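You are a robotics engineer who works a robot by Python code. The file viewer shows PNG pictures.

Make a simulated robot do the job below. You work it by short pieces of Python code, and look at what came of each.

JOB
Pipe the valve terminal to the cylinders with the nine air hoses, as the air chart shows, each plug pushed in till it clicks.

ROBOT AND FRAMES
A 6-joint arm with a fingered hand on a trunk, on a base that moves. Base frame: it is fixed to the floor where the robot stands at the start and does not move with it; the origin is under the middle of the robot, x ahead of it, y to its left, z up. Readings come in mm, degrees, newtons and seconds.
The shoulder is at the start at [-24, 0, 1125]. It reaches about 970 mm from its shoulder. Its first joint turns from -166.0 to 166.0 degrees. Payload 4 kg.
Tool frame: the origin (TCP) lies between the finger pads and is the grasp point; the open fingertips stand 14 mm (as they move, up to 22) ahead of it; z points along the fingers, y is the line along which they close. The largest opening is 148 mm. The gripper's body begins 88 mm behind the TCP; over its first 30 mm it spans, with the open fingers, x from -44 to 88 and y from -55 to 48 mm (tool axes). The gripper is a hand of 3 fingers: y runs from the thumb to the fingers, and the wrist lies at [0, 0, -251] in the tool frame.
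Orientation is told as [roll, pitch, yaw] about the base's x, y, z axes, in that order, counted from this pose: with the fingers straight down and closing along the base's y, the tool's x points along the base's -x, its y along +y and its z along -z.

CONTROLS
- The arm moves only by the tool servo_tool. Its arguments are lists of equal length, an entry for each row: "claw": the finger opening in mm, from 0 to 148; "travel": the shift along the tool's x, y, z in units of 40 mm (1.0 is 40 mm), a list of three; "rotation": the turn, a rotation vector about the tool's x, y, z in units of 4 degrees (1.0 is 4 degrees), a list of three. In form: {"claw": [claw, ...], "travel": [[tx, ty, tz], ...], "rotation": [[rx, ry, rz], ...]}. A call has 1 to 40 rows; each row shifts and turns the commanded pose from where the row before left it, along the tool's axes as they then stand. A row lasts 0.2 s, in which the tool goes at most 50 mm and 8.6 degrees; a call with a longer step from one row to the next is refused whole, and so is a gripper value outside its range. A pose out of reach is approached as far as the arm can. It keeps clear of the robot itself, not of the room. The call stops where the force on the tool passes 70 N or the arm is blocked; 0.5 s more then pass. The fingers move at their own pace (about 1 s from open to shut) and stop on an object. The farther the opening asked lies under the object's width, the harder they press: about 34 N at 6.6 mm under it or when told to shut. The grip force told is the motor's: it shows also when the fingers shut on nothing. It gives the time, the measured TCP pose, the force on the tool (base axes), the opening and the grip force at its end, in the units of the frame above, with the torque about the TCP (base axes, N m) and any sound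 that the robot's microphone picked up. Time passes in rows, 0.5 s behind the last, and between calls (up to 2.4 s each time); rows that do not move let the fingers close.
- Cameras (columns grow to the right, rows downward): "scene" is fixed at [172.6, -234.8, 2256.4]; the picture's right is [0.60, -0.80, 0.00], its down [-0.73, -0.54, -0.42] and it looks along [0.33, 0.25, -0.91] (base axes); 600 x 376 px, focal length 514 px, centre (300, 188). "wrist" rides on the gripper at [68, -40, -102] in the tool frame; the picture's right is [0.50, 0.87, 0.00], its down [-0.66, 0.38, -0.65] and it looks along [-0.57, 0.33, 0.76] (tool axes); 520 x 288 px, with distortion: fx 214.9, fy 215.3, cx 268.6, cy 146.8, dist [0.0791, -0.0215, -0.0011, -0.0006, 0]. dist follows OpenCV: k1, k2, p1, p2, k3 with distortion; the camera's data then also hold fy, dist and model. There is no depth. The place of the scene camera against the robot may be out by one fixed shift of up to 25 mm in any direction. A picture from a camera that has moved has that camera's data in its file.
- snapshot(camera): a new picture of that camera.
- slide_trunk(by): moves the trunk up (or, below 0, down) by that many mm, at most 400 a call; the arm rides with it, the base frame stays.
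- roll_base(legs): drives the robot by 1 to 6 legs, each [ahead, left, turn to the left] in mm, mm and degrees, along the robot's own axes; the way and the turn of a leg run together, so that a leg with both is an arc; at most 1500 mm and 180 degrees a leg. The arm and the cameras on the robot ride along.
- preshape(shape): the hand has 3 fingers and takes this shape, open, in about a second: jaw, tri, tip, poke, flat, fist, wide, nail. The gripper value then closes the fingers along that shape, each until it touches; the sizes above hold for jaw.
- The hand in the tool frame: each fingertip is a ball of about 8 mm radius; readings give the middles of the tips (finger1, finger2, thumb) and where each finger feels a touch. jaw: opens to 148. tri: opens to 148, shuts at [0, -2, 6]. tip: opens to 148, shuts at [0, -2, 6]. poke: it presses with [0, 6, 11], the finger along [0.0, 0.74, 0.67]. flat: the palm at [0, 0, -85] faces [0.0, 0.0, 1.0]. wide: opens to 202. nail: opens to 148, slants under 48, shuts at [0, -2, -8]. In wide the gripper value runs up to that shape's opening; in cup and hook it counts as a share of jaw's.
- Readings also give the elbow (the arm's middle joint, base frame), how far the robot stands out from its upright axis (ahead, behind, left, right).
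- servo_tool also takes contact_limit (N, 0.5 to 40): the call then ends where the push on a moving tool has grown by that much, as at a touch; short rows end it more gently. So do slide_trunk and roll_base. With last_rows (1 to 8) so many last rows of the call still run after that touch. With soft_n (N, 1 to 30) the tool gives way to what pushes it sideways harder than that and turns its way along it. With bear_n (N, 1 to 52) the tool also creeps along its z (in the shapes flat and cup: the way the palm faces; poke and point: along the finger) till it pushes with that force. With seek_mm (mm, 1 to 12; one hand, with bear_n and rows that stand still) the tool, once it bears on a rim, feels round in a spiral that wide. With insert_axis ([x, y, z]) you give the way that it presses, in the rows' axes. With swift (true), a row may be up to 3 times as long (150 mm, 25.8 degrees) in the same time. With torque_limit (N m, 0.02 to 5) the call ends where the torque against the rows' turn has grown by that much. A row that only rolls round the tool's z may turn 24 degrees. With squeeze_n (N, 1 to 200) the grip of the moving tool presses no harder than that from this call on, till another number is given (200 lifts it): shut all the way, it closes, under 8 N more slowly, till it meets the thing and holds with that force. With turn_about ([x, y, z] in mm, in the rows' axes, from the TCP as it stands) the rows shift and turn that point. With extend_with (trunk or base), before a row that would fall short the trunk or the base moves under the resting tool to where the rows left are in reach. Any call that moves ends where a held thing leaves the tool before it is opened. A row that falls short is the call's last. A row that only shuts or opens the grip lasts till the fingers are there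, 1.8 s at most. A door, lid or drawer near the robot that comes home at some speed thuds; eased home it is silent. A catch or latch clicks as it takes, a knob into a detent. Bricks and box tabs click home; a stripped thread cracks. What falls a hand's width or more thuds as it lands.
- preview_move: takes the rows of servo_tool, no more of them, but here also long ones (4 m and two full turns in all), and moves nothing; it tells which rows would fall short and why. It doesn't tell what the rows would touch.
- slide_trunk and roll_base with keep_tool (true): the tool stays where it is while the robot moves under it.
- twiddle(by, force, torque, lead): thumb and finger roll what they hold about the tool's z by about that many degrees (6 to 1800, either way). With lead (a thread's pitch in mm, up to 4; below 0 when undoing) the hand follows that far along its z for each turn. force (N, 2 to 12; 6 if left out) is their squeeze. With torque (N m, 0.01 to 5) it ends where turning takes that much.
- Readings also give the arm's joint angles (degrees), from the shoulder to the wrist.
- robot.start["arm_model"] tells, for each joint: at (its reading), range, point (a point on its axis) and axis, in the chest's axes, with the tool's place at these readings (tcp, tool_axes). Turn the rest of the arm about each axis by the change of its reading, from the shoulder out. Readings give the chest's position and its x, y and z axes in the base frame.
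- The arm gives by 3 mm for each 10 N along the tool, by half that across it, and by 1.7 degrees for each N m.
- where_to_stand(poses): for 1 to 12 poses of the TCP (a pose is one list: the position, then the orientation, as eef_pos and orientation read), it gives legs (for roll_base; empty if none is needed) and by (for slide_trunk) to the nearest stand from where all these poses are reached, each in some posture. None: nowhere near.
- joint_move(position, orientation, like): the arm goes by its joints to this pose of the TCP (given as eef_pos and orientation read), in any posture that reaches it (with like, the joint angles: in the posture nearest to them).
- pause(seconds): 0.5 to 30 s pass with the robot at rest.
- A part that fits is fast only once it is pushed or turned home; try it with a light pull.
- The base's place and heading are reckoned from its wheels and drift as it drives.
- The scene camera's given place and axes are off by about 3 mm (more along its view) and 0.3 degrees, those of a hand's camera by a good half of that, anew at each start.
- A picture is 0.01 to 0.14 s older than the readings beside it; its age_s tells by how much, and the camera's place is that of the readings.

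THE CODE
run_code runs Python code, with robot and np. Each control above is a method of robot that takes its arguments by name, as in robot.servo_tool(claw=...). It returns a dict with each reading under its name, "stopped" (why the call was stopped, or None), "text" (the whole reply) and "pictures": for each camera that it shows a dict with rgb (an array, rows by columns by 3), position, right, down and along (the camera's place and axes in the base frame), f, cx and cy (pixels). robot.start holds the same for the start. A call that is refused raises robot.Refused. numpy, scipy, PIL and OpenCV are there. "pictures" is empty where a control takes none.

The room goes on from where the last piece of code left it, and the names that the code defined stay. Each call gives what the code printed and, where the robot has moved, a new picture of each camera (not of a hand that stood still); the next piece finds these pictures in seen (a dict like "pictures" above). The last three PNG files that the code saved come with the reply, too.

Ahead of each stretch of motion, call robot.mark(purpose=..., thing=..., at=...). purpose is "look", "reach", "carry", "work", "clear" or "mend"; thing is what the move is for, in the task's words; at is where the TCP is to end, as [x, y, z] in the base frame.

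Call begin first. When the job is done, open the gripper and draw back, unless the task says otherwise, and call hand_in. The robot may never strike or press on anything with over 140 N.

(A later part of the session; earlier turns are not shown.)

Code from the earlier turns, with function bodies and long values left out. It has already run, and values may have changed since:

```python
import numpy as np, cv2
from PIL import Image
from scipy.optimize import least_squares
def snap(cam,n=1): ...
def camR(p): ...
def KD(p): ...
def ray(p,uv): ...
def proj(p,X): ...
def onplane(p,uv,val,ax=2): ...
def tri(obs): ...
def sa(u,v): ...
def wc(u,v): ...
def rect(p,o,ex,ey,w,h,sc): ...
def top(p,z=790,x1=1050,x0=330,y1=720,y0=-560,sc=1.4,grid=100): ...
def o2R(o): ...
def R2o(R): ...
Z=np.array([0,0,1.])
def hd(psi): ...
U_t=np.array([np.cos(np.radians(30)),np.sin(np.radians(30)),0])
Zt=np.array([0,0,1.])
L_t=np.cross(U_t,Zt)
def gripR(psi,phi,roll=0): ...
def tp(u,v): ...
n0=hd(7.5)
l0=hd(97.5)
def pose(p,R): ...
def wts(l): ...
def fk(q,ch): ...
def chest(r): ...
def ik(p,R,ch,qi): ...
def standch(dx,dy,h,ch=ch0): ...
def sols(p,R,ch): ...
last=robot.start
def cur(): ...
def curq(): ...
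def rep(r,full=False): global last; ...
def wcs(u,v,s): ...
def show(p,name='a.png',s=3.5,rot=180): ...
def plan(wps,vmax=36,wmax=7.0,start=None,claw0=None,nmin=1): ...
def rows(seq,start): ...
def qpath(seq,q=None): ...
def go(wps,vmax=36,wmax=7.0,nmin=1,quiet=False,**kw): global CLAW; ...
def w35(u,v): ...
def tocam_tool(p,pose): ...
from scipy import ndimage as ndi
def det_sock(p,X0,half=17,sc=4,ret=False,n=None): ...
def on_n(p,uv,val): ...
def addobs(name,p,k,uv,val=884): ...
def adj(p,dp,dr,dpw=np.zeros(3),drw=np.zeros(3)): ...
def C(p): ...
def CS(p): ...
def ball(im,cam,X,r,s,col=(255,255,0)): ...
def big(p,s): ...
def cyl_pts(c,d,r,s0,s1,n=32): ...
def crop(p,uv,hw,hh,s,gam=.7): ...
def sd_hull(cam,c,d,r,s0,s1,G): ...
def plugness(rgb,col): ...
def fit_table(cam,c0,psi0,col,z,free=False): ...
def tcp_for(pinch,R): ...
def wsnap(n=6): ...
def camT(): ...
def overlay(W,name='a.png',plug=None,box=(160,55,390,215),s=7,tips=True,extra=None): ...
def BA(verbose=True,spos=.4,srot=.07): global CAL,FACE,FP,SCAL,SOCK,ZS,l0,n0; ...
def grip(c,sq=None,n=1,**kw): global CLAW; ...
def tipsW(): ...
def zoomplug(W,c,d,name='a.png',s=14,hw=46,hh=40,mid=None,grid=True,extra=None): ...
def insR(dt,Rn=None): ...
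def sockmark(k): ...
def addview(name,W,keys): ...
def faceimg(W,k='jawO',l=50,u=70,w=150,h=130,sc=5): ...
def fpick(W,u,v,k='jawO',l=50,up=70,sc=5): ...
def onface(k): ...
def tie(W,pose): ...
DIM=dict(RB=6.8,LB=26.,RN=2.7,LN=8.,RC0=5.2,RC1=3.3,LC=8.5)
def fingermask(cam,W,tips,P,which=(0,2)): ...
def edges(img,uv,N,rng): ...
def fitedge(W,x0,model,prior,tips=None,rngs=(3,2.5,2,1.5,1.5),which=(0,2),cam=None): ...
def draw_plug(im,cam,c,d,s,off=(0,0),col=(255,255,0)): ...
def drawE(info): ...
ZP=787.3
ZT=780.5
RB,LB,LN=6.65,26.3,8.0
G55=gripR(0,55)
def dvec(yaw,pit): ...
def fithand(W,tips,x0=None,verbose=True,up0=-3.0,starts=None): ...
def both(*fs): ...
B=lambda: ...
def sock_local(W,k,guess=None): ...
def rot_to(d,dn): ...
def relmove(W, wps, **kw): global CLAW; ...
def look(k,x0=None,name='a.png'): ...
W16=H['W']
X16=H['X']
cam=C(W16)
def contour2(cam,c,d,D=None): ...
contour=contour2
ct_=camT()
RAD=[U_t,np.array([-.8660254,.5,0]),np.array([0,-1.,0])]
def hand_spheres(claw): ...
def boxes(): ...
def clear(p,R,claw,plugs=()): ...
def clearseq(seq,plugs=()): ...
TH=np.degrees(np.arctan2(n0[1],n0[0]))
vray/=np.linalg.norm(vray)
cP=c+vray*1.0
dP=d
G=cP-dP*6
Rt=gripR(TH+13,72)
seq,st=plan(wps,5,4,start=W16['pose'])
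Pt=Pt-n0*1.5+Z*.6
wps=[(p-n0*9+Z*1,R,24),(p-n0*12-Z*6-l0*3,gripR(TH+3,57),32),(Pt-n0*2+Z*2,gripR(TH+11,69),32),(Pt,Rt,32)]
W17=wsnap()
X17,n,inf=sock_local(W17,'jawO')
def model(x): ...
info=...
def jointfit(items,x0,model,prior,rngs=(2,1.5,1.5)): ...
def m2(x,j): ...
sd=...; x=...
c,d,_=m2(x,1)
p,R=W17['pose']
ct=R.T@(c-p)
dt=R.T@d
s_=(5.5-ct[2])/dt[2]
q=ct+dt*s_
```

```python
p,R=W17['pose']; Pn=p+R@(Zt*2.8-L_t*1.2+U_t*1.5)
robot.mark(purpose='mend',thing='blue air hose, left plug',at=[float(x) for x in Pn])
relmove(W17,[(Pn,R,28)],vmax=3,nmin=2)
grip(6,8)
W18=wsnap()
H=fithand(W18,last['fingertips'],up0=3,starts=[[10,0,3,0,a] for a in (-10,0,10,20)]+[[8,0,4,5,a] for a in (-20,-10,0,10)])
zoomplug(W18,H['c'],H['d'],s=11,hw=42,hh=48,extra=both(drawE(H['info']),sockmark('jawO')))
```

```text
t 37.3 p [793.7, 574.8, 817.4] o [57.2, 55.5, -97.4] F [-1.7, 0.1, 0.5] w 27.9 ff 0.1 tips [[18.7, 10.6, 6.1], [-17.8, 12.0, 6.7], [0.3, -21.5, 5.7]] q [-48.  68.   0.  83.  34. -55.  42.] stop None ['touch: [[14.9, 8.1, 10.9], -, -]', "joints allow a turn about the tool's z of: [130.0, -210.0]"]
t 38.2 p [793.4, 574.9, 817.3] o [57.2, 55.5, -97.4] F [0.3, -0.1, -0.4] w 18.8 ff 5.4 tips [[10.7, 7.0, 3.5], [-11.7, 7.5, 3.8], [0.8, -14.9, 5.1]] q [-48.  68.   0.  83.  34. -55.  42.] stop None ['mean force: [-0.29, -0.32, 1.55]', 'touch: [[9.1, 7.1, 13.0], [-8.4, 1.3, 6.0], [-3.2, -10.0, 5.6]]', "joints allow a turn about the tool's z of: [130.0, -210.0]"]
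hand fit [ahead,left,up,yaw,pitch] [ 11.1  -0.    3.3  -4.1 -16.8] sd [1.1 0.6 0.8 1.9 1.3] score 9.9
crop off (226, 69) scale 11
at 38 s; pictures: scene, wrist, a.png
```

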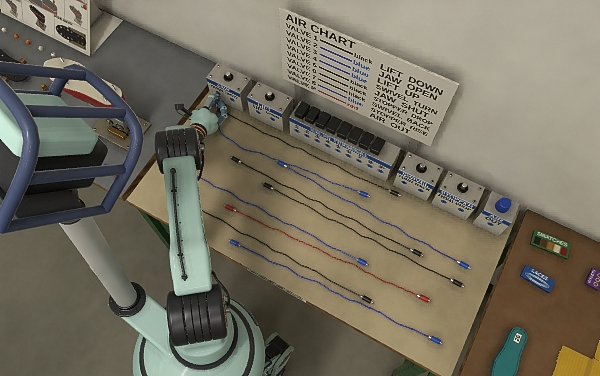

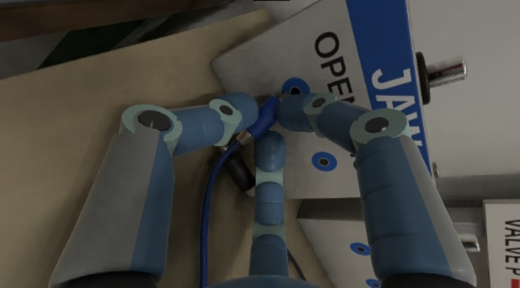

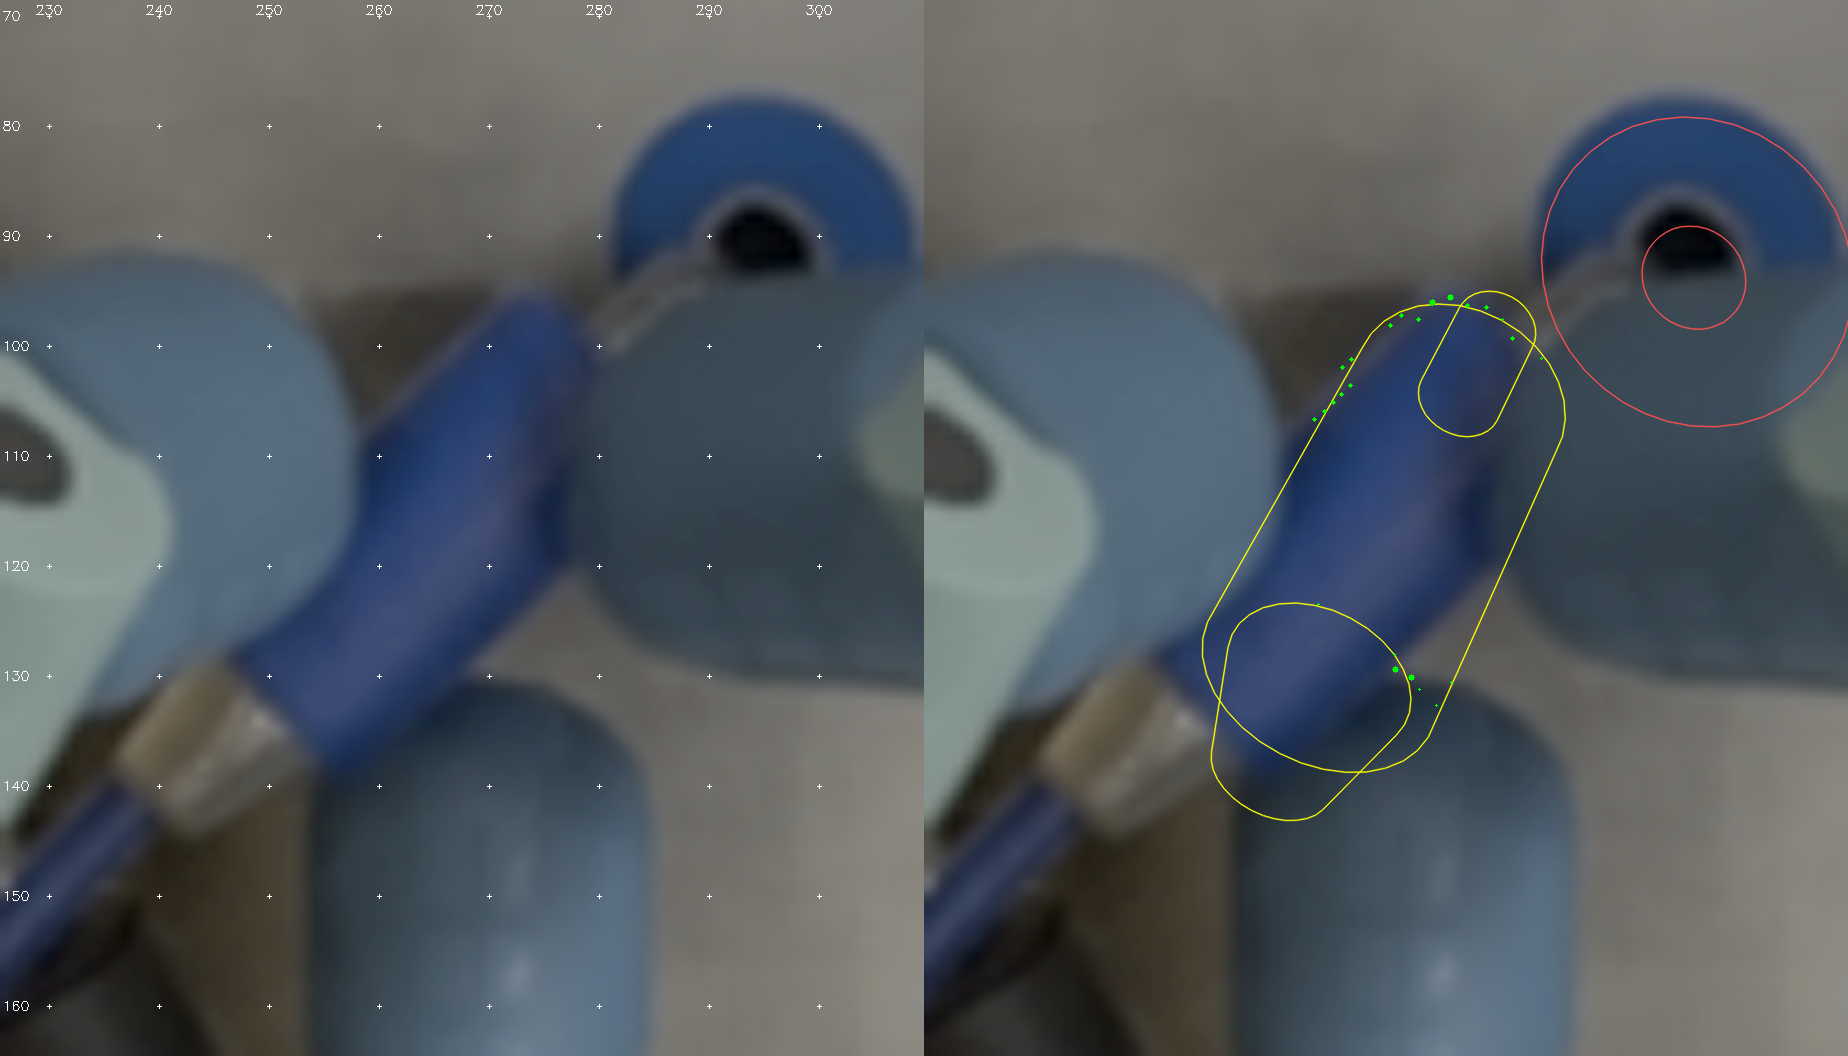

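```python
def gradmap(W):
    f=np.sqrt(W['rgb'].astype(np.float32)/255.)*255; y=f@np.array([.3,.59,.11],np.float32)
    ch=[y,.6*(f[...,2]-y),.6*(f[...,0]-y)]
    return [(ndi.gaussian_filter(c,1.0,order=(0,1)),ndi.gaussian_filter(c,1.0,order=(1,0))) for c in ch]
def fithand(W,tips,verbose=True,up0=-3.0,sup=1.5,starts=None,rng=None,extra=None,sl=.7):
    p,R=W['pose']; A=R@G55.T; tp=np.array(tips)@G55.T; mid=(tp[1]+tp[2])/2; cam=C(W)
    def model(x): 
        d=dvec(x[3],x[4]); u=np.cross(d,[0,1,0]); u/=np.linalg.norm(u); return p+A@(mid+np.array([0,x[1],0])+u*x[2]+d*x[0]),A@d,DIM
    def prior(x): return np.r_[(x[0]-6)/6,x[1]/sl,(x[2]-up0)/sup,x[3]/25,x[4]/30,extra(*model(x)[:2]) if extra else []]
    if starts is None:
        g=gradmap(W); rs=np.random.RandomState(0); cand=[]
        lo,hi=rng or ([0,-1,up0-2*sup,-15,-40],[14,1,up0+2*sup,20,35])
        def score(x):
            c,d,_=model(x); uv,N,L,P=contour(cam,c,d); w=fingermask(cam,W,tips,P)
            ui=np.clip(np.round(uv).astype(int),0,[519,287]); G=np.sqrt(sum((gx[ui[:,1],ui[:,0]]*N[:,0]+gy[ui[:,1],ui[:,0]]*N[:,1])**2 for gx,gy in g))
            return (np.minimum(G,10)*w).sum()/10-.5*(prior(x)**2).sum()
        for i in range(900): x=rs.uniform(lo,hi); cand.append((score(x),i,x))
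        cand.sort(reverse=True); starts=[x for _,_,x in cand[:7]]
    best=None
    for st in starts:
        x,sd,info=fitedge(W,st,model,prior,tips)
        sc=(info[1]/(1+(info[2]/1.5)**2)).sum()-.5*(prior(x)**2).sum()
        if best is None or sc>best[0]: best=(sc,x,sd,info)
    sc,x,sd,info=best; c,d,_=model(x)
    if verbose:
        with np.printoptions(precision=1): print('hand fit [ahead,left,up,yaw,pitch]',x,'sd',sd,'score',round(sc,1))
    return dict(x=x,c=c,d=d,ct=R.T@(c-p),dt=R.T@d,info=info,W=W)
DIM.update(LB=26.6,RB=6.6); LB,RB=26.6,6.6
H=fithand(W18,last['fingertips'],up0=0,sup=3)
zoomplug(W18,H['c'],H['d'],s=11,hw=42,hh=48,extra=both(drawE(H['info']),sockmark('jawO')))
print((H['c']+H['d']*(LB/2+LN)-SOCK['jawO'])@B(),H['d']@B())
```

```text
hand fit [ahead,left,up,yaw,pitch] [ 7.2  0.1 -3.8  2.3 22.1] sd [0.2 0.5 0.9 1.4 1.9] score 24.5
crop off (222, 70) scale 11
[ 0.9  0.3 -5.3] [0.7 0.2 0.6]
at 38 s; pictures: a.png
```

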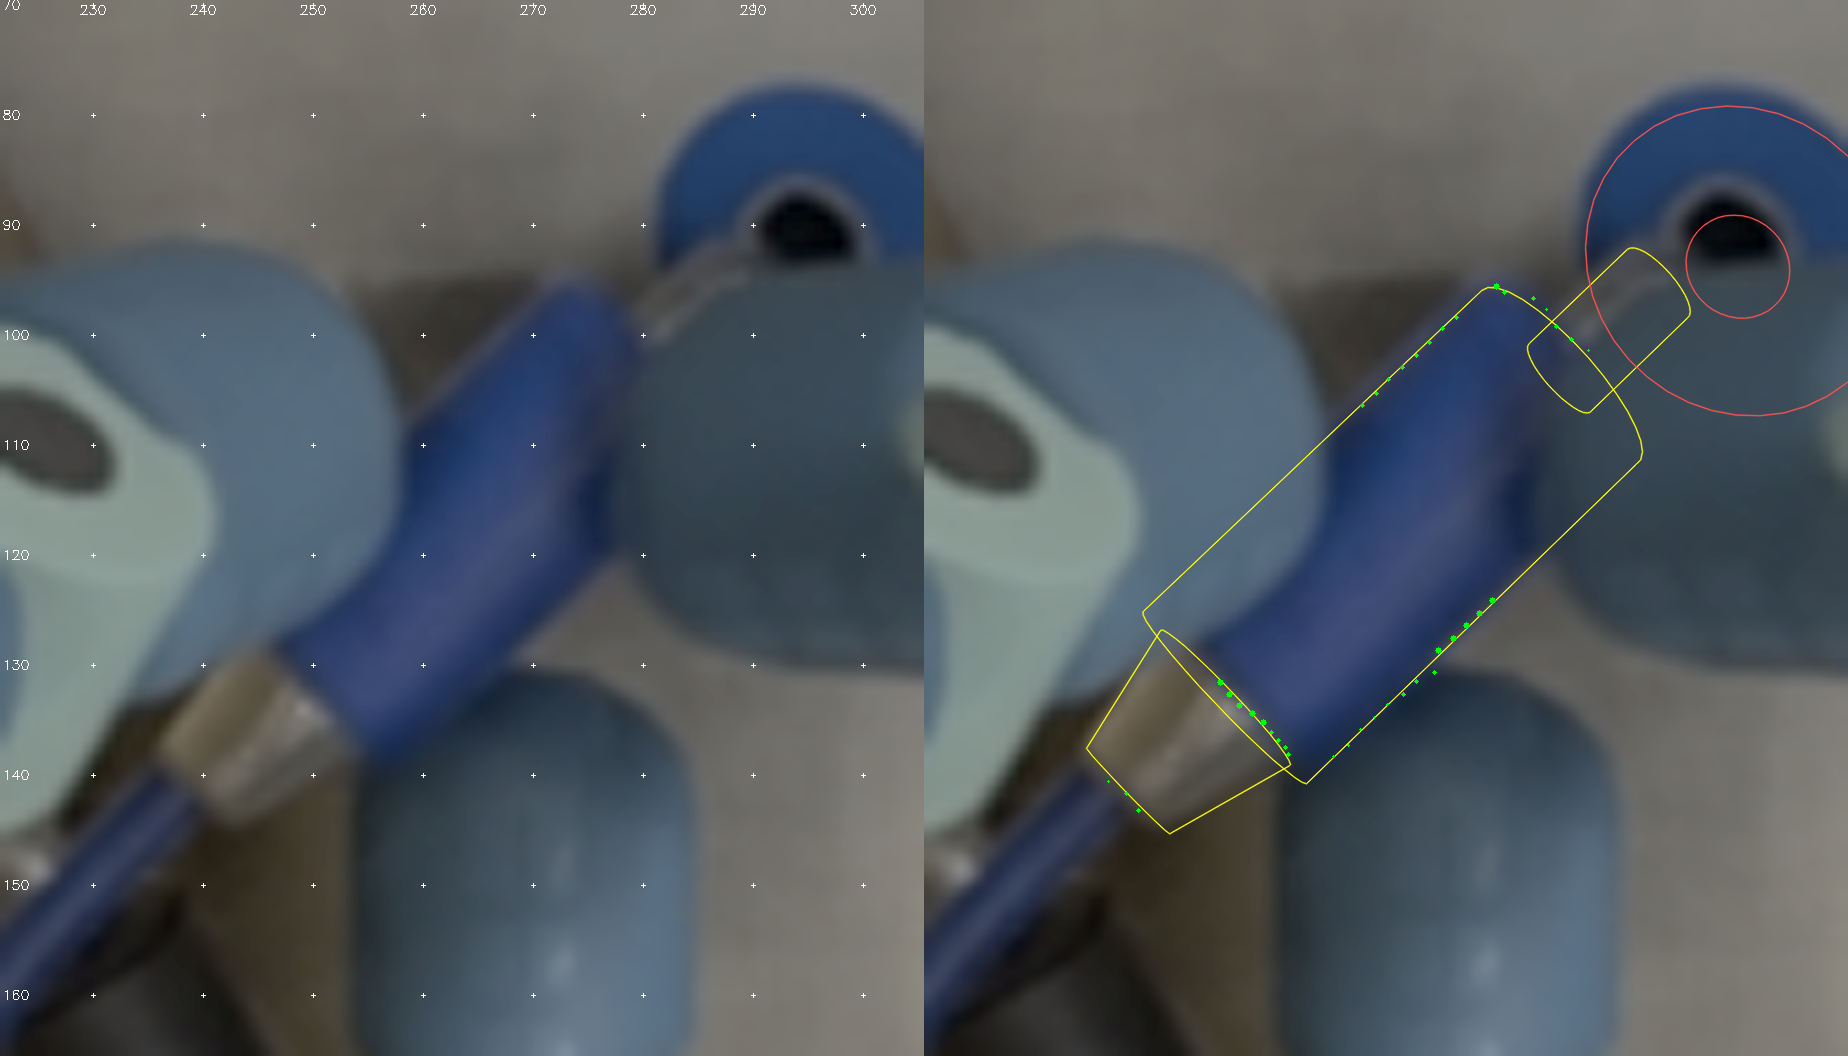

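```python
p,R=W18['pose']; nose_t=H['ct']+H['dt']*(LB/2+LN)
Rn=gripR(TH-3,48); Pn=SOCK['jawO']-n0*12-Rn@nose_t
wps=[(p-n0*6+Z*4,gripR(TH+10,68)),(Pn,Rn)]
seq,st=plan(wps,5,4,start=W18['pose']); print(clearseq([(a,b,14) for a,b,_ in seq]), Rn@H['dt']@B())
robot.mark(purpose='carry',thing='blue air hose, left plug to JAW OPEN',at=[float(x) for x in Pn])
relmove(W18,wps,vmax=5,wmax=4)
def look(k,name='a.png',**kw):
    W=wsnap(); H=fithand(W,last['fingertips'],**kw); X,n,inf=sock_local(W,k); H['X']=X
    SOCK['_']=X
    zoomplug(W,H['c'],H['d'],name,s=10,hw=42,hh=46,mid=proj(C(W),H['c']+H['d']*8),extra=both(sockmark('_'),drawE(H['info']),drawE(inf))); del SOCK['_']
    H['rel']=(H['c']+H['d']*(LB/2+LN)-X)@B(); db=H['d']@B()
    print('socket local off',(X-SOCK[k])@B(),n,'| nose - socket',H['rel'],'yaw,pitch',np.degrees([np.arctan2(db[1],db[0]),np.arcsin(db[2])]))
    return H
H=look('jawO',up0=-2.5,sup=1.5)
```

```text
{'table': (17.5, 'f23', 0), 'box': (8.1, 'f10', 0)} [ 1.  -0.   0.3]
t 40.2 p [780.5, 575.4, 828.7] o [36.5, 46.2, -124.3] F [-0.2, 0.3, -0.7] w 11.9 ff 5.9 tips [[6.6, 3.6, 2.7], [-7.1, 4.7, 3.4], [-0.4, -9.9, 4.2]] q [-51.  63.   0.  79.  67. -40.  19.] stop stopped in row 7: the held thing left the tool; the commanded pose is now the measured one ["joints allow a turn about the tool's z of: [150.0, -190.0]", 'stopped in row 7: the held thing left the tool; the commanded pose is now the measured one']
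hand fit [ahead,left,up,yaw,pitch] [ 13.5   0.3  -3.  -13.3   8.7] sd [1.  0.6 1.3 1.7 1.6] score 8.6
crop off (240, 63) scale 10
socket local off [ 0.6 -0.   0.7] 44 | nose - socket [ -3.8 -10.6  -5.3] yaw,pitch [-11.1   9.8]
at 40 s; pictures: scene, wrist, a.png
```

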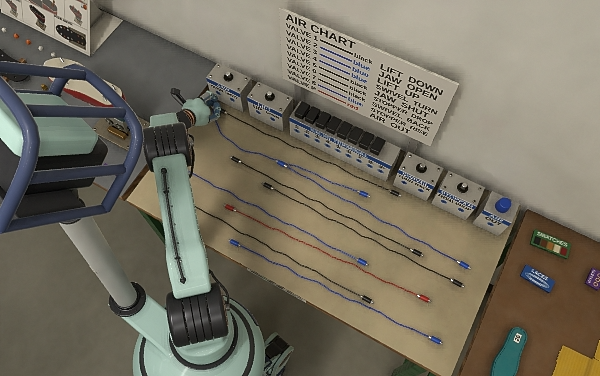

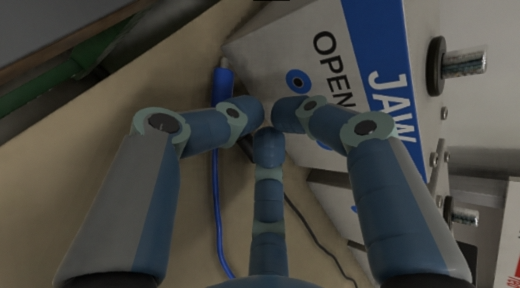

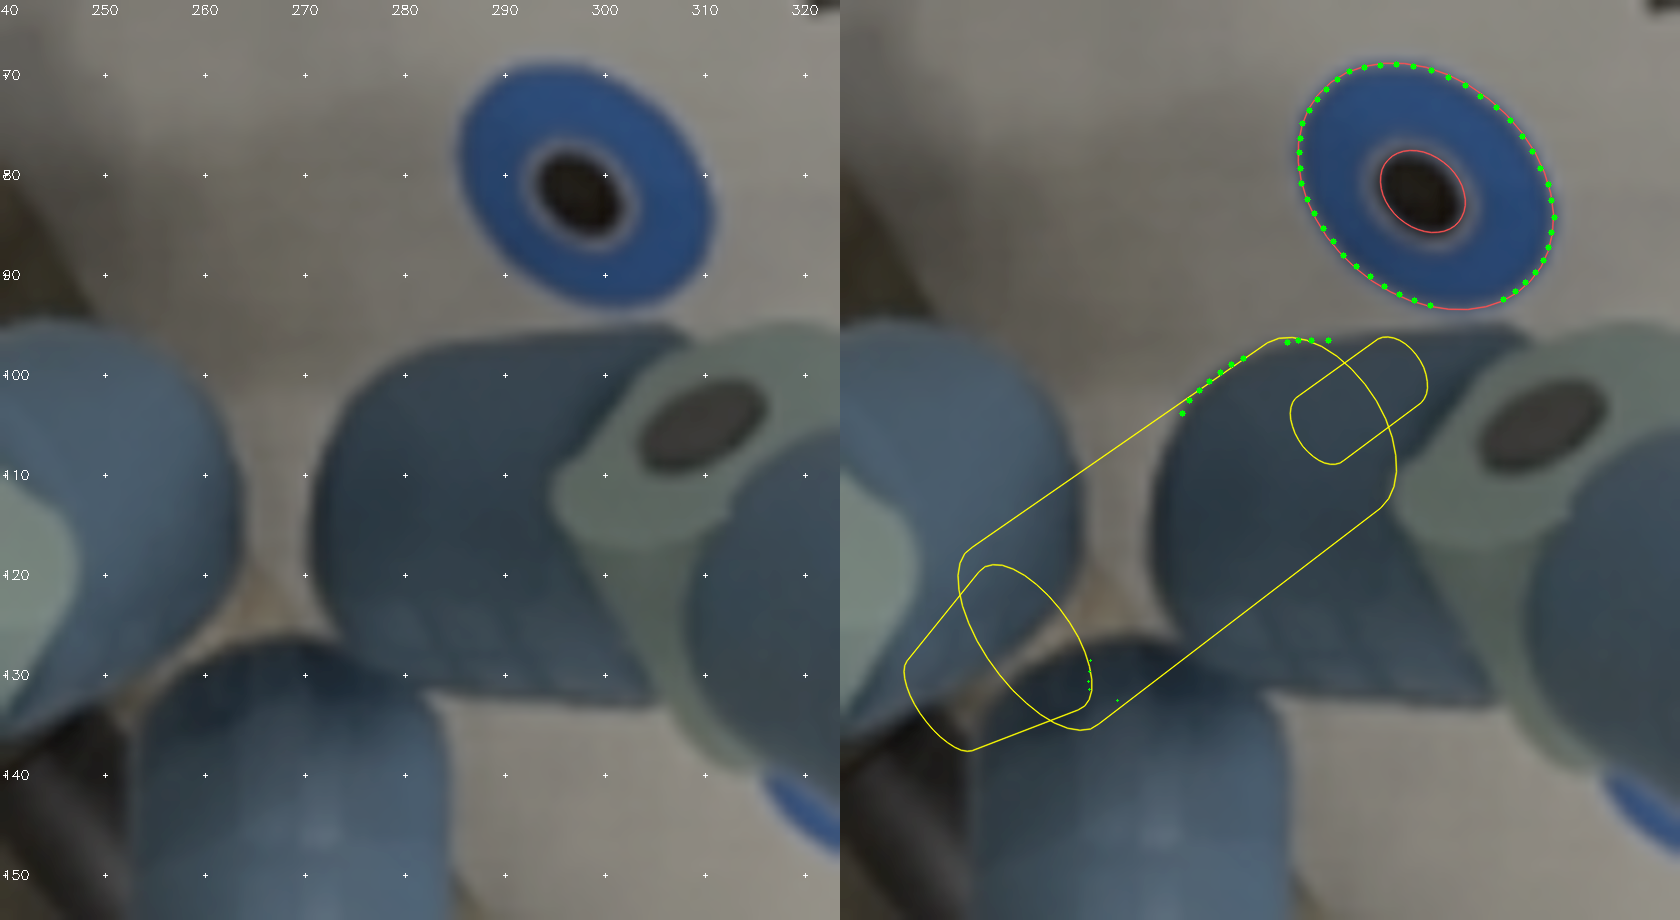

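```python
W19=H['W']; S=CS(snap('scene',6))
Image.fromarray(top(C(W19),z=ZP,x1=860,x0=660,y1=680,y0=440,sc=6,grid=20)).save('a.png')
Image.fromarray(top(S,z=ZP)).save('b.png')
```

```text
at 40 s; pictures: a.png, b.png
```

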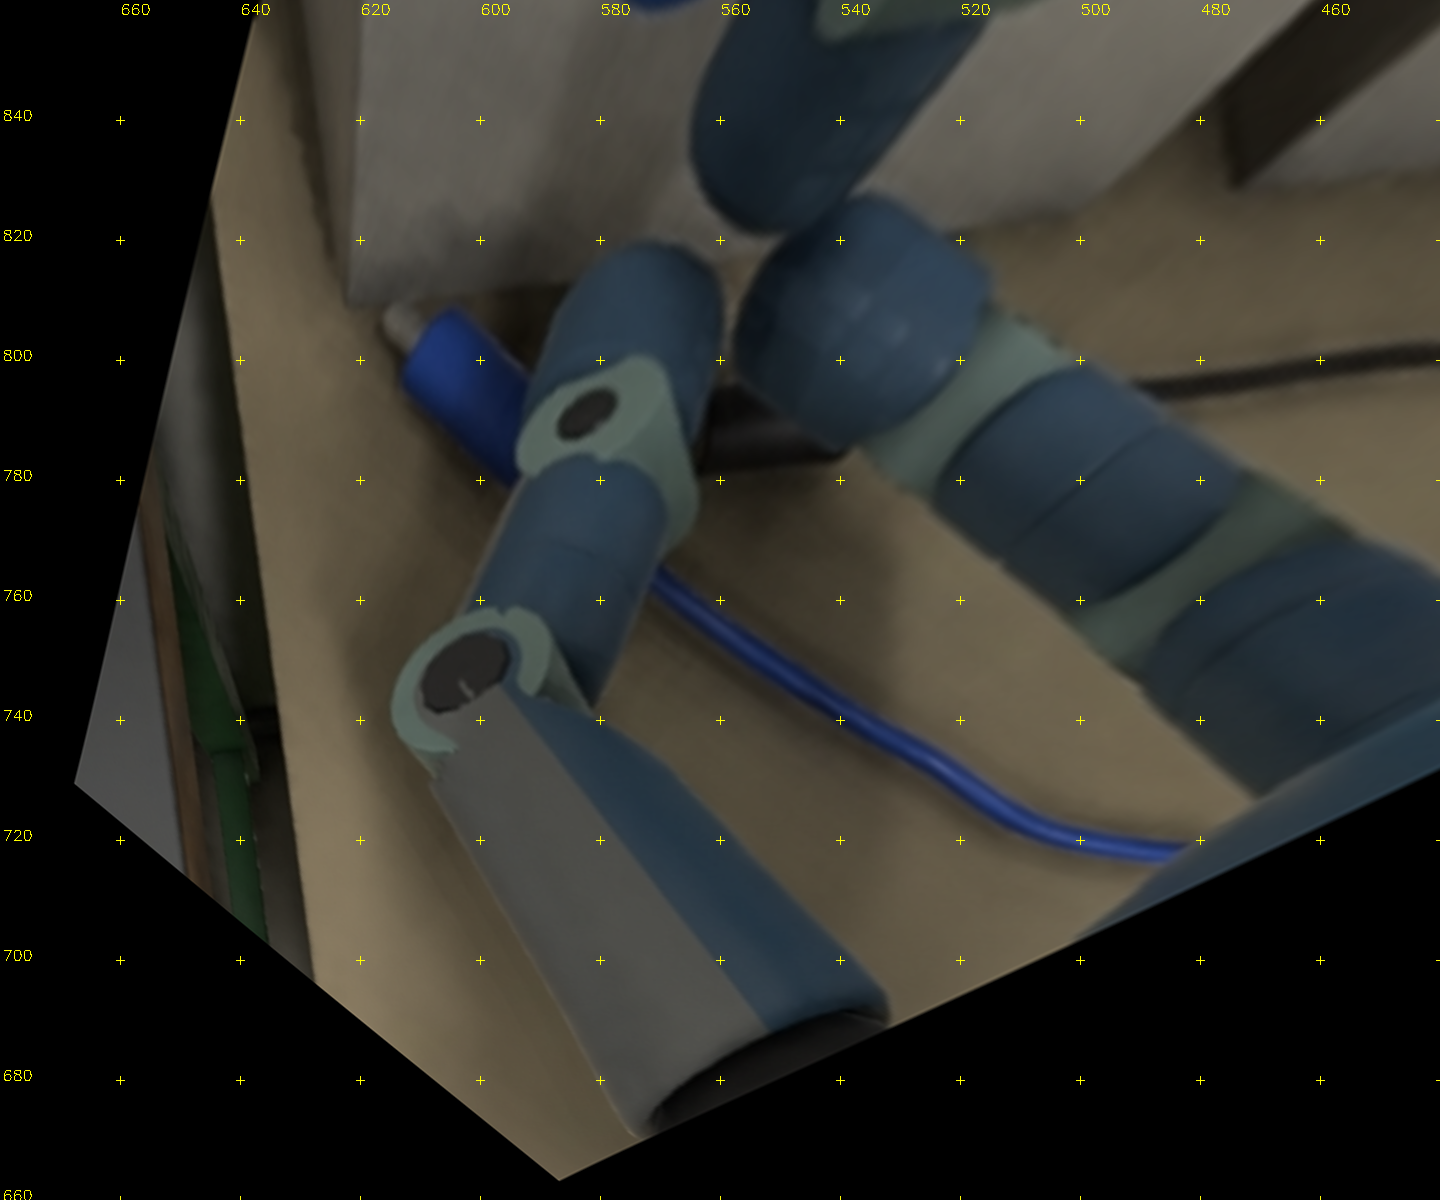

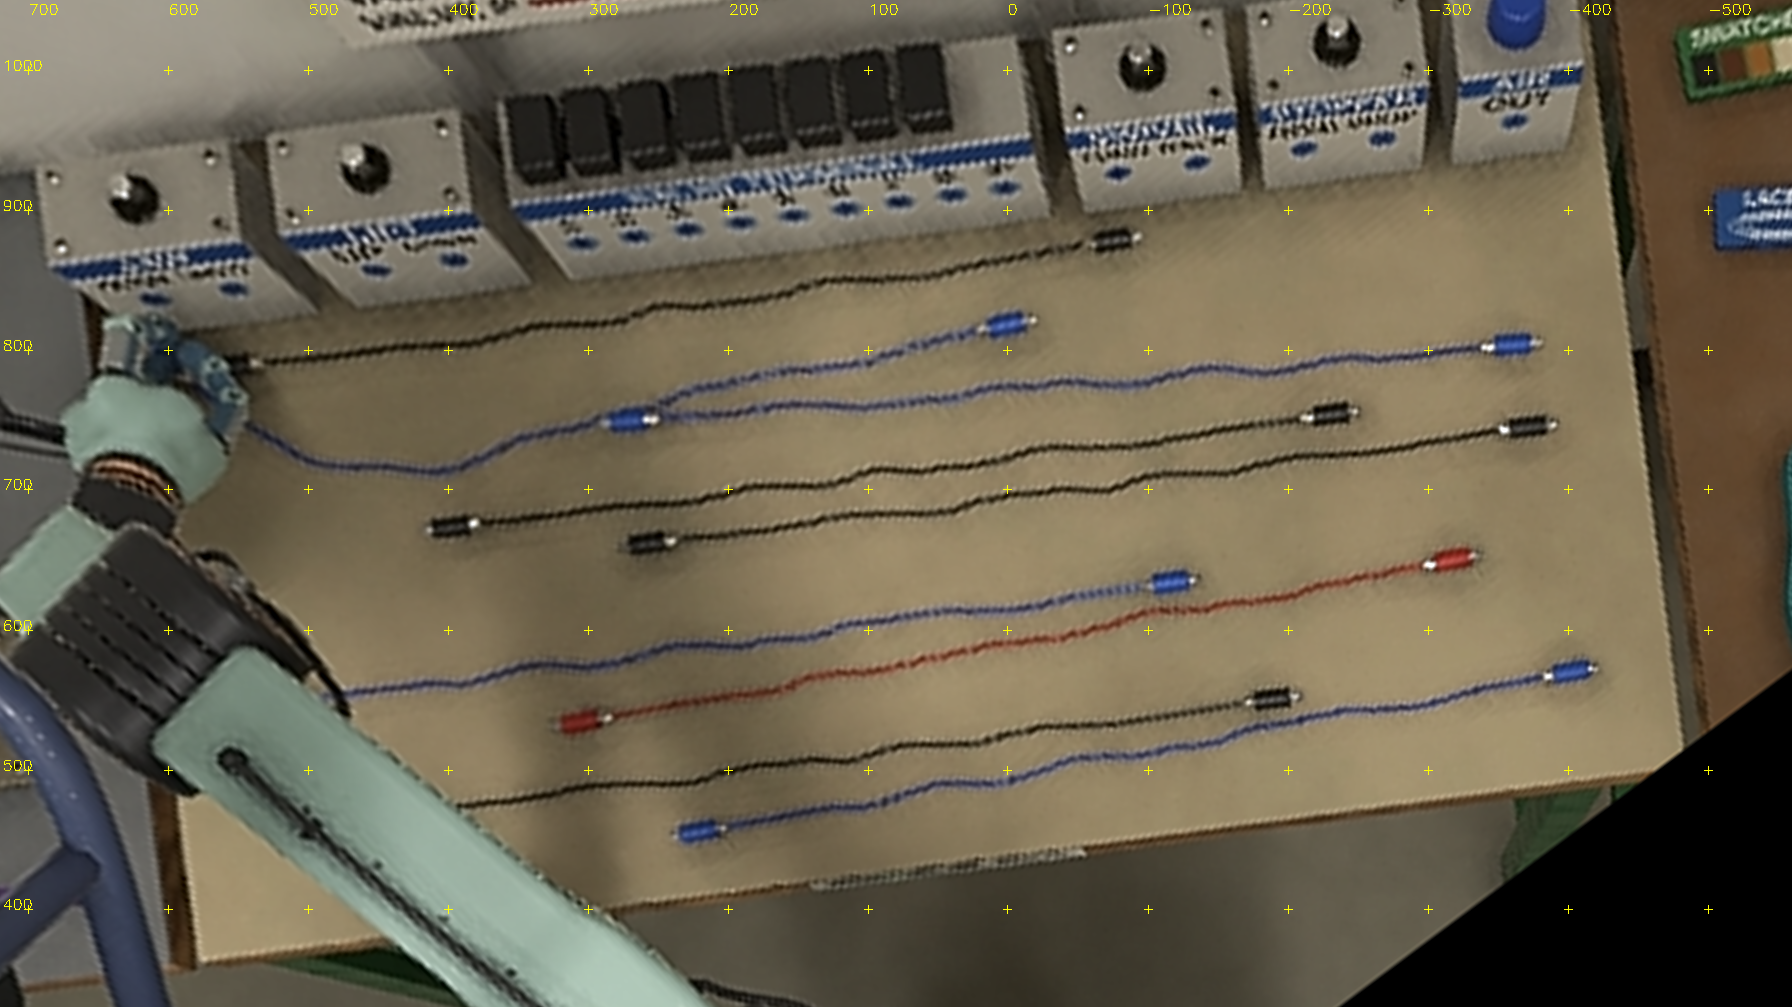

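```python
p,R=cur(); Rn=gripR(30,45); Pn=np.array([715,560,870.])
print(clear(Pn,Rn,148))
robot.mark(purpose='mend',thing='blue air hose, left plug',at=[float(x) for x in Pn])
go([(p-n0*25+Z*12,R,20),(Pn,Rn,60)],vmax=20,wmax=6)
r=rep(robot.preshape(shape='nail'),True); CLAW=148
NS={}
for c_ in (44,24,12):
    grip(c_,20); NS[c_]=(wsnap(4),last['fingertips'])
ims=[]
for c_,(W,t) in NS.items():
    im=big(W,4)
    for x in t: ball(im,camT(),x,8,4)
    ims.append(im[280:800,300:1800])
Image.fromarray(np.vstack(ims)).save('a.png')
```

```text
{'table': (np.float64(47.7), 'th0'), 'box': (np.float64(49.6), 'f10')}
t 42.0 p [714.6, 560.5, 869.5] o [26.3, 37.9, -111.2] F [0.2, -0.2, 0.5] w 58.4 ff 0.1 tips [[33.1, 18.7, 6.7], [-32.7, 18.5, 5.3], [0.0, -37.6, 6.2]] q [-49.  47.   0.  99.  50. -22.  22.] stop None ["joints allow a turn about the tool's z of: [150.0, -190.0]"]
  err [-0.4  0.5 -0.5] [ 0.2  0.1 -0.3] rows 7
time_s: 42.9
eef_pos: [714.7, 560.7, 869.6]
orientation: [26.3, 38.0, -111.0]
contact_force: [-0.1, -0.7, -0.3]
wrist_torque: [0.0, -0.02, -0.02]
gripper_width: 140.2
finger_force: 0.0
shape: nail
fingertips: [[71.3, 40.8, 6.0], [-69.7, 39.6, 6.1], [0.1, -82.7, 5.9]]
joint angles: [-48.8, 46.7, 0.0, 98.6, 49.7, -22.4, 21.9]
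elbow: [446.8, 299.2, 1326.5]
trunk travel left (down, up): [-275.0, 42.0]
robot x, y, heading: [246.6, 79.3, -0.3]
stands out: [535.0, 278.0, 549.0, 260.0]
chest position: [190.3, 76.4, 1130.5]
chest axes: [[0.9912, -0.0041, -0.1322], [0.0041, 1.0, 0.0], [0.1322, -0.0005, 0.9912]]
t 45.6 p [714.7, 560.7, 869.6] o [26.3, 38.0, -111.0] F [0.4, -0.2, -0.8] w 40.5 ff 0.2 tips [[22.9, 12.8, -9.0], [-22.6, 12.8, -8.9], [-0.4, -30.1, -7.8]] q [-49.  47.   0.  99.  50. -22.  22.] stop None ['mean force: [-0.11, 0.01, 0.14]', "joints allow a turn about the tool's z of: [150.0, -190.0]"]
t 47.1 p [714.7, 560.7, 869.6] o [26.3, 38.0, -111.0] F [-0.1, -0.7, -0.3] w 23.3 ff 0.1 tips [[17.2, 10.2, -8.7], [-16.5, 9.7, -9.8], [-0.1, -18.8, -8.0]] q [-49.  47.   0.  99.  50. -22.  22.] stop None ['mean force: [-0.19, 0.28, -0.08]', "joints allow a turn about the tool's z of: [150.0, -190.0]"]
t 48.2 p [714.7, 560.7, 869.6] o [26.3, 38.0, -111.0] F [0.0, 0.2, -0.4] w 11.5 ff 0.0 tips [[10.8, 6.1, -9.2], [-10.4, 6.5, -9.7], [-0.2, -13.1, -8.9]] q [-49.  47.   0.  99.  50. -22.  22.] stop None ['mean force: [-0.31, 0.06, -0.03]', "joints allow a turn about the tool's z of: [150.0, -190.0]"]
at 48 s; pictures: scene, wrist, a.png
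```

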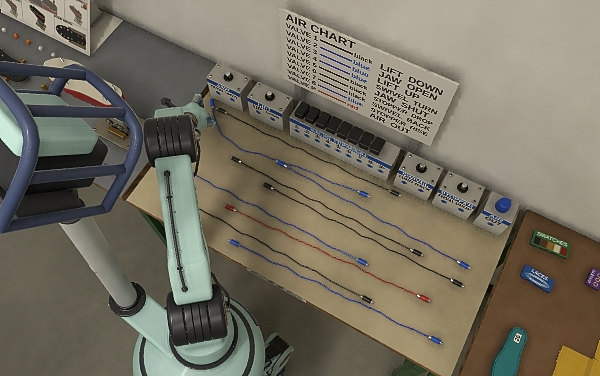

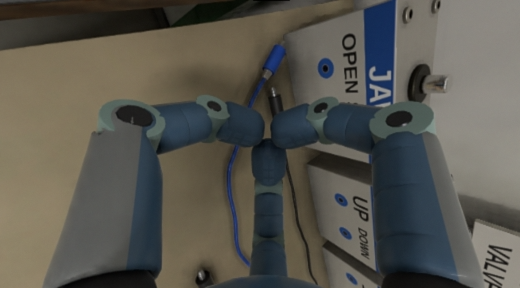

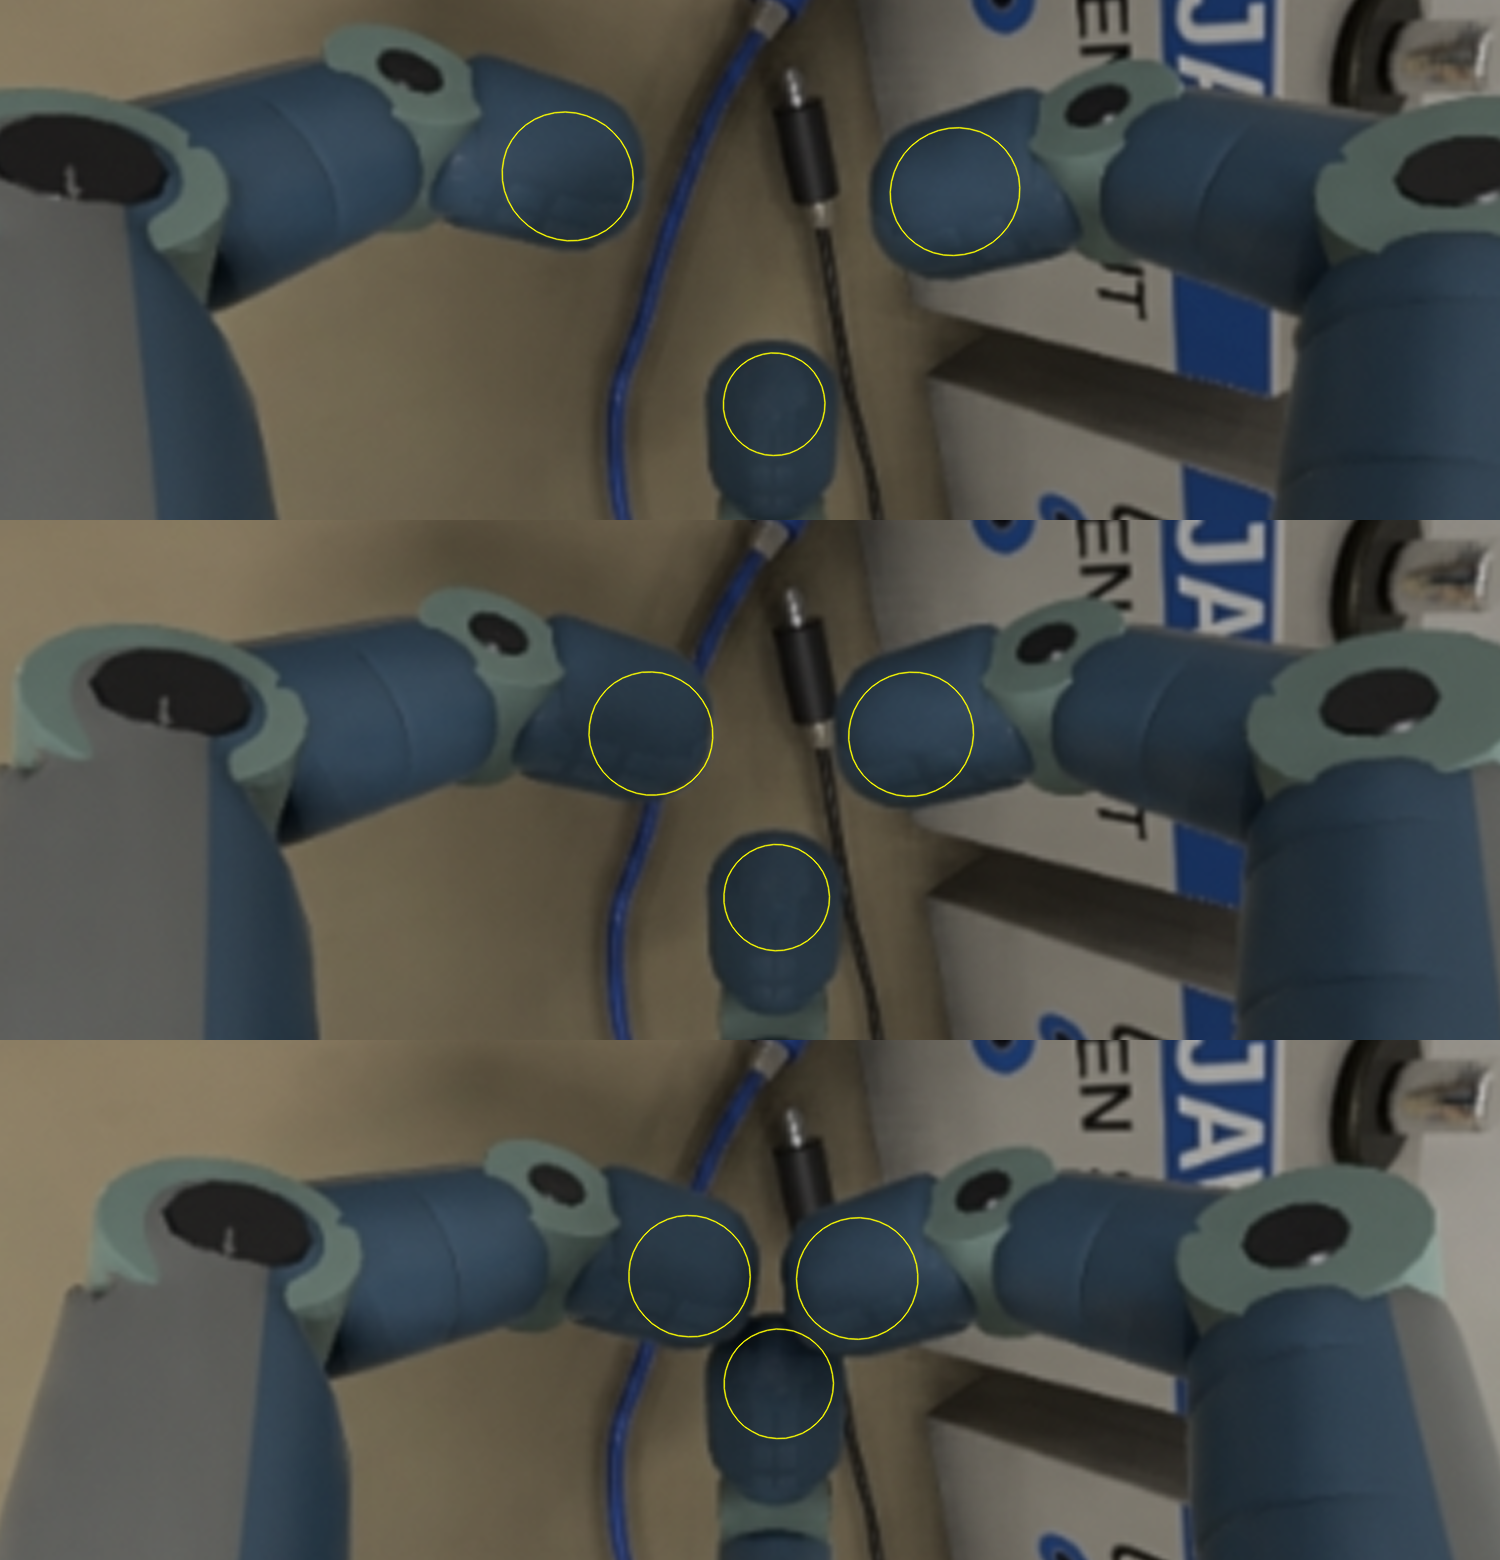

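```python
for c_,k,dp in [(12,(237,182),(557,145)),(24,(170,172),(499,114)),(44,(80,157),(410,71))]:
    f=lambda q:((q[0]+300+.5)/4-.5,(q[1]+280+.5)/4-.5)
    print(c_,NS[c_][1][2],'knuckle',onplane(ct_,f(k),10.5,0),'dip',onplane(ct_,f(dp),9.5,0))
```

```text
12 [-0.2, -13.1, -8.9] knuckle [ 10.5 -54.4 -43.4] dip [  9.5 -33.4 -17.6]
24 [-0.1, -18.8, -8.0] knuckle [ 10.5 -58.1 -45. ] dip [  9.5 -40.  -16.9]
44 [-0.4, -30.1, -7.8] knuckle [ 10.5 -62.8 -46.9] dip [  9.5 -49.4 -16.8]
at 48 s; pictures: none, as the robot has not moved
```

```python
def fit_lying(W,c0,psi0,tips=None,span=6,dpsi=15,z=None,verbose=True,n=500):
    z=ZP if z is None else z; cam=C(W); g=gradmap(W); rs=np.random.RandomState(1)
    model=lambda x:(np.r_[x[:2],z],hd(x[2]),DIM)
    def score(x):
        c,d,_=model(x); uv,N,L,P=contour(cam,c,d); w=fingermask(cam,W,tips,P,(0,1,2)) if tips is not None else 1
        ui=np.clip(np.round(uv).astype(int),0,[519,287]); G=np.sqrt(sum((gx[ui[:,1],ui[:,0]]*N[:,0]+gy[ui[:,1],ui[:,0]]*N[:,1])**2 for gx,gy in g))
        return (np.minimum(G,10)*w).sum()
    x0=np.r_[c0[:2],psi0]; cand=sorted([(score(x),i,x) for i,x in enumerate(np.vstack([x0,x0+rs.uniform(-1,1,(n,3))*[span,span,dpsi]]))],reverse=True)[:5]
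    best=None
    for _,_,st in cand:
        x,sd,info=fitedge(W,st,model,lambda x:(x-x0)/np.array([span,span,dpsi]),tips,which=(0,1,2)); sc=(info[1]/(1+(info[2]/1.5)**2)).sum()
        if best is None or sc>best[0]: best=(sc,x,sd,info)
    sc,x,sd,info=best
    if verbose: print('lying',x,'sd',sd,'score',round(sc,1),'from face',round(FACE-np.r_[x[:2],0]@n0,1))
    return np.r_[x[:2],z],x[2],info
def tile(W,c,psi,info=None,hw=30,s=9):
    cam=C(W); im,off=crop(cam,proj(cam,c),hw,hw,s); draw_plug(im,cam,c,hd(psi),s,off)
    if info: drawE(info)(im,cam,s,off)
    return im
W20=NS[44][0]
c2,psi2,i2=fit_lying(W20,[791,599],47); c1,psi1,i1=fit_lying(W20,[784,552],97)
Image.fromarray(np.hstack([tile(W20,c2,psi2,i2),tile(W20,c1,psi1,i1)])).save('a.png')
def pinch_pose(c,psi,phi,back=7,z=789.6,hpsi=None,roll=0):
    R=gripR(psi if hpsi is None else hpsi,phi,roll); pin=c-hd(psi)*back; return np.r_[pin[:2],z]-R@(-U_t*8.8+Zt*6),R
for phi in (40,45,50,55):
  for hp in (psi2,psi2-10):
    P,R=pinch_pose(c2,psi2,phi,hpsi=hp); print(phi,round(hp),clear(P,R,23,[(c1,hd(psi1))]))
```

```text
lying [791.5 599.7  45.7] sd [0.1 0.1 0.5] score 66.6 from face 23.5
lying [788.4 554.2  97. ] sd [0.1 0.1 0.6] score 67.2 from face 32.5
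40 46 {'table': (np.float64(-0.1), 'th0'), 'box': (np.float64(3.0), 'f11'), 'p0': (np.float64(-3.6), 'f21')}
40 36 {'table': (np.float64(-0.1), 'th0'), 'box': (np.float64(1.1), 'f11'), 'p0': (np.float64(-6.1), 'f21')}
45 46 {'table': (np.float64(-0.2), 'th0'), 'box': (np.float64(4.6), 'f10'), 'p0': (np.float64(-4.9), 'f21')}
45 36 {'table': (np.float64(-0.2), 'th0'), 'box': (np.float64(2.7), 'f10'), 'p0': (np.float64(-7.1), 'f21')}
50 46 {'table': (np.float64(-0.2), 'th0'), 'box': (np.float64(6.1), 'f10'), 'p0': (np.float64(-6.2), 'f21')}
50 36 {'table': (np.float64(-0.2), 'th0'), 'box': (np.float64(4.3), 'f10'), 'p0': (np.float64(-8.4), 'f21')}
55 46 {'table': (np.float64(-0.3), 'th0'), 'box': (np.float64(7.6), 'f10'), 'p0': (np.float64(-7.6), 'f21')}
55 36 {'table': (np.float64(-0.3), 'th0'), 'box': (np.float64(6.1), 'f10'), 'p0': (np.float64(-9.8), 'f21')}
at 48 s; pictures: a.png
```

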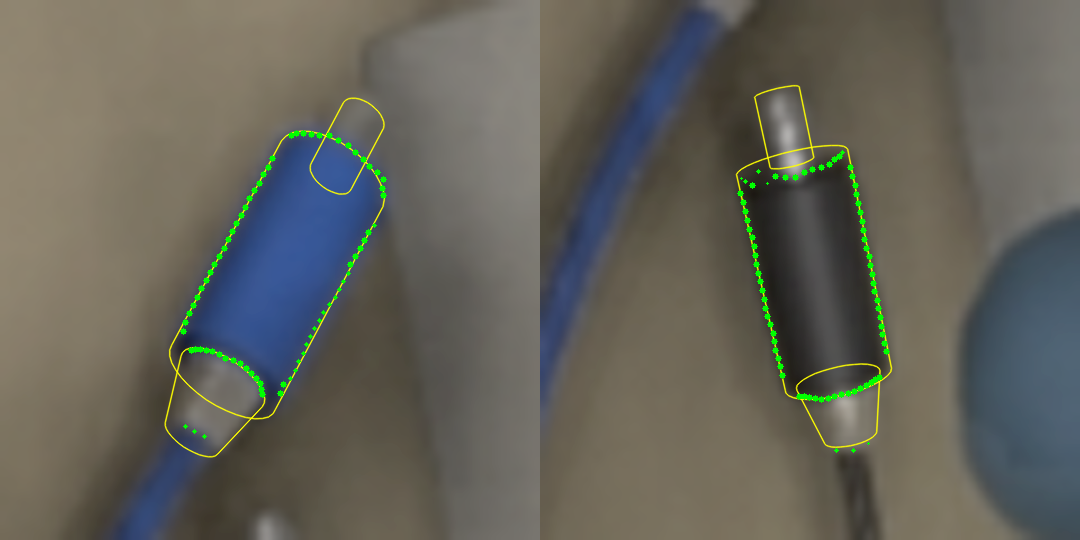

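```python
for phi,hp in [(45,46),(45,56),(50,56),(45,62),(40,56)]:
    P,R=pinch_pose(c2,psi2,phi,hpsi=hp,back=6); S,N=hand_spheres(23); X=S[:,:3]@R.T+P
    print(phi,hp,{k:(float(v[0]),v[1]) for k,v in clear(P,R,23,[(c1,hd(psi1))]).items()})
    print('   ',[np.round(np.r_[(x-c1)@hd(psi1),(x-c1)@hd(psi1-90),x[2]-ZP],0).tolist() for x,n in zip(X,N) if n in('f20','f21')][::2])
```

```text
45 46 {'table': (-0.2, 'th0'), 'box': (3.9, 'f10'), 'p0': (-4.4, 'f21')}
    [[27.0, 14.0, 2.0], [23.0, 12.0, 4.0], [16.0, 9.0, 8.0], [10.0, 7.0, 11.0]]
45 56 {'table': (-0.2, 'th0'), 'box': (6.2, 'f11'), 'p0': (-0.8, 'f21')}
    [[29.0, 16.0, 2.0], [24.0, 15.0, 4.0], [18.0, 14.0, 8.0], [11.0, 12.0, 11.0]]
50 56 {'table': (-0.2, 'th0'), 'box': (7.3, 'f20'), 'p0': (-1.9, 'f21')}
    [[29.0, 16.0, 2.0], [24.0, 15.0, 4.0], [17.0, 13.0, 7.0], [11.0, 11.0, 10.0]]
45 62 {'table': (-0.2, 'th0'), 'box': (5.8, 'f21'), 'p0': (1.6, 'f21')}
    [[31.0, 17.0, 2.0], [26.0, 17.0, 4.0], [19.0, 16.0, 8.0], [12.0, 15.0, 11.0]]
40 56 {'table': (-0.1, 'th0'), 'box': (4.8, 'f11'), 'p0': (0.4, 'f21')}
    [[29.0, 16.0, 2.0], [24.0, 15.0, 5.0], [18.0, 14.0, 9.0], [12.0, 12.0, 13.0]]
at 48 s; pictures: none, as the robot has not moved
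```

```python
robot.mark(purpose='mend',thing='blue air hose, left plug',at=[785,592,815])
rep(robot.preshape(shape='jaw')); CLAW=148
P,R=pinch_pose(c2,psi2,48,hpsi=54,back=6.5,z=802)
p,R_=cur()
wps=[(p+[8,4,-6],gripR(36,46),50),((p+P)/2+[0,0,8],gripR(46,47),26),(P-hd(54)*3+Z*14,R,24),(P,R,24)]
seq,st=plan(wps,11,4); print(clearseq(seq,[(c1,hd(psi1)),(c2,hd(psi2))]),len(seq)); print([round(s[2]) for s in seq])
go(wps,vmax=11,wmax=4)
W21=wsnap(); c2,psi2,i2=fit_lying(W21,c2,psi2,last['fingertips'],span=3,dpsi=4,n=150); print(tipsW())
overlay(W21,plug=(c2,hd(psi2)))
```

```text
t 49.1 p [714.7, 560.7, 869.6] o [26.3, 38.0, -111.0] F [0.8, -0.2, 0.1] w 138.5 ff 0.1 tips [[68.7, 40.2, 6.9], [-69.3, 40.3, 7.4], [-0.5, -78.7, 6.8]] q [-49.  47.   0.  99.  50. -22.  22.] stop None []
{'table': (12.0, 'th0', 11), 'box': (6.7, 'f10', 11), 'p0': (6.7, 'f21', 11), 'p1': (6.7, 'th0', 11)} 12
[114, 53, 42, 35, 29, 26, 25, 25, 24, 24, 24, 24]
t 51.9 p [787.9, 595.8, 813.8] o [29.2, 39.8, -85.1] F [0.2, 0.7, -0.8] w 23.2 ff 0.0 tips [[16.1, 9.6, 4.3], [-16.2, 8.6, 5.7], [-0.5, -19.0, 5.0]] q [-38.  60.   0.  78. -39. -14.  84.] stop None ["joints allow a turn about the tool's z of: [90.0, -260.0]"]
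  err [ 0.1 -0.4  1.2] [-0.2 -0.1  0. ] rows 12
lying [792.3 599.2  48.1] sd [0.1 0.1 0.5] score 33.9 from face 22.8
[[797.3 608.4 824.8]
 [799.2 584.8 802.8]
 [773.1 602.9 803. ]]
at 52 s; pictures: scene, wrist, a.png
```

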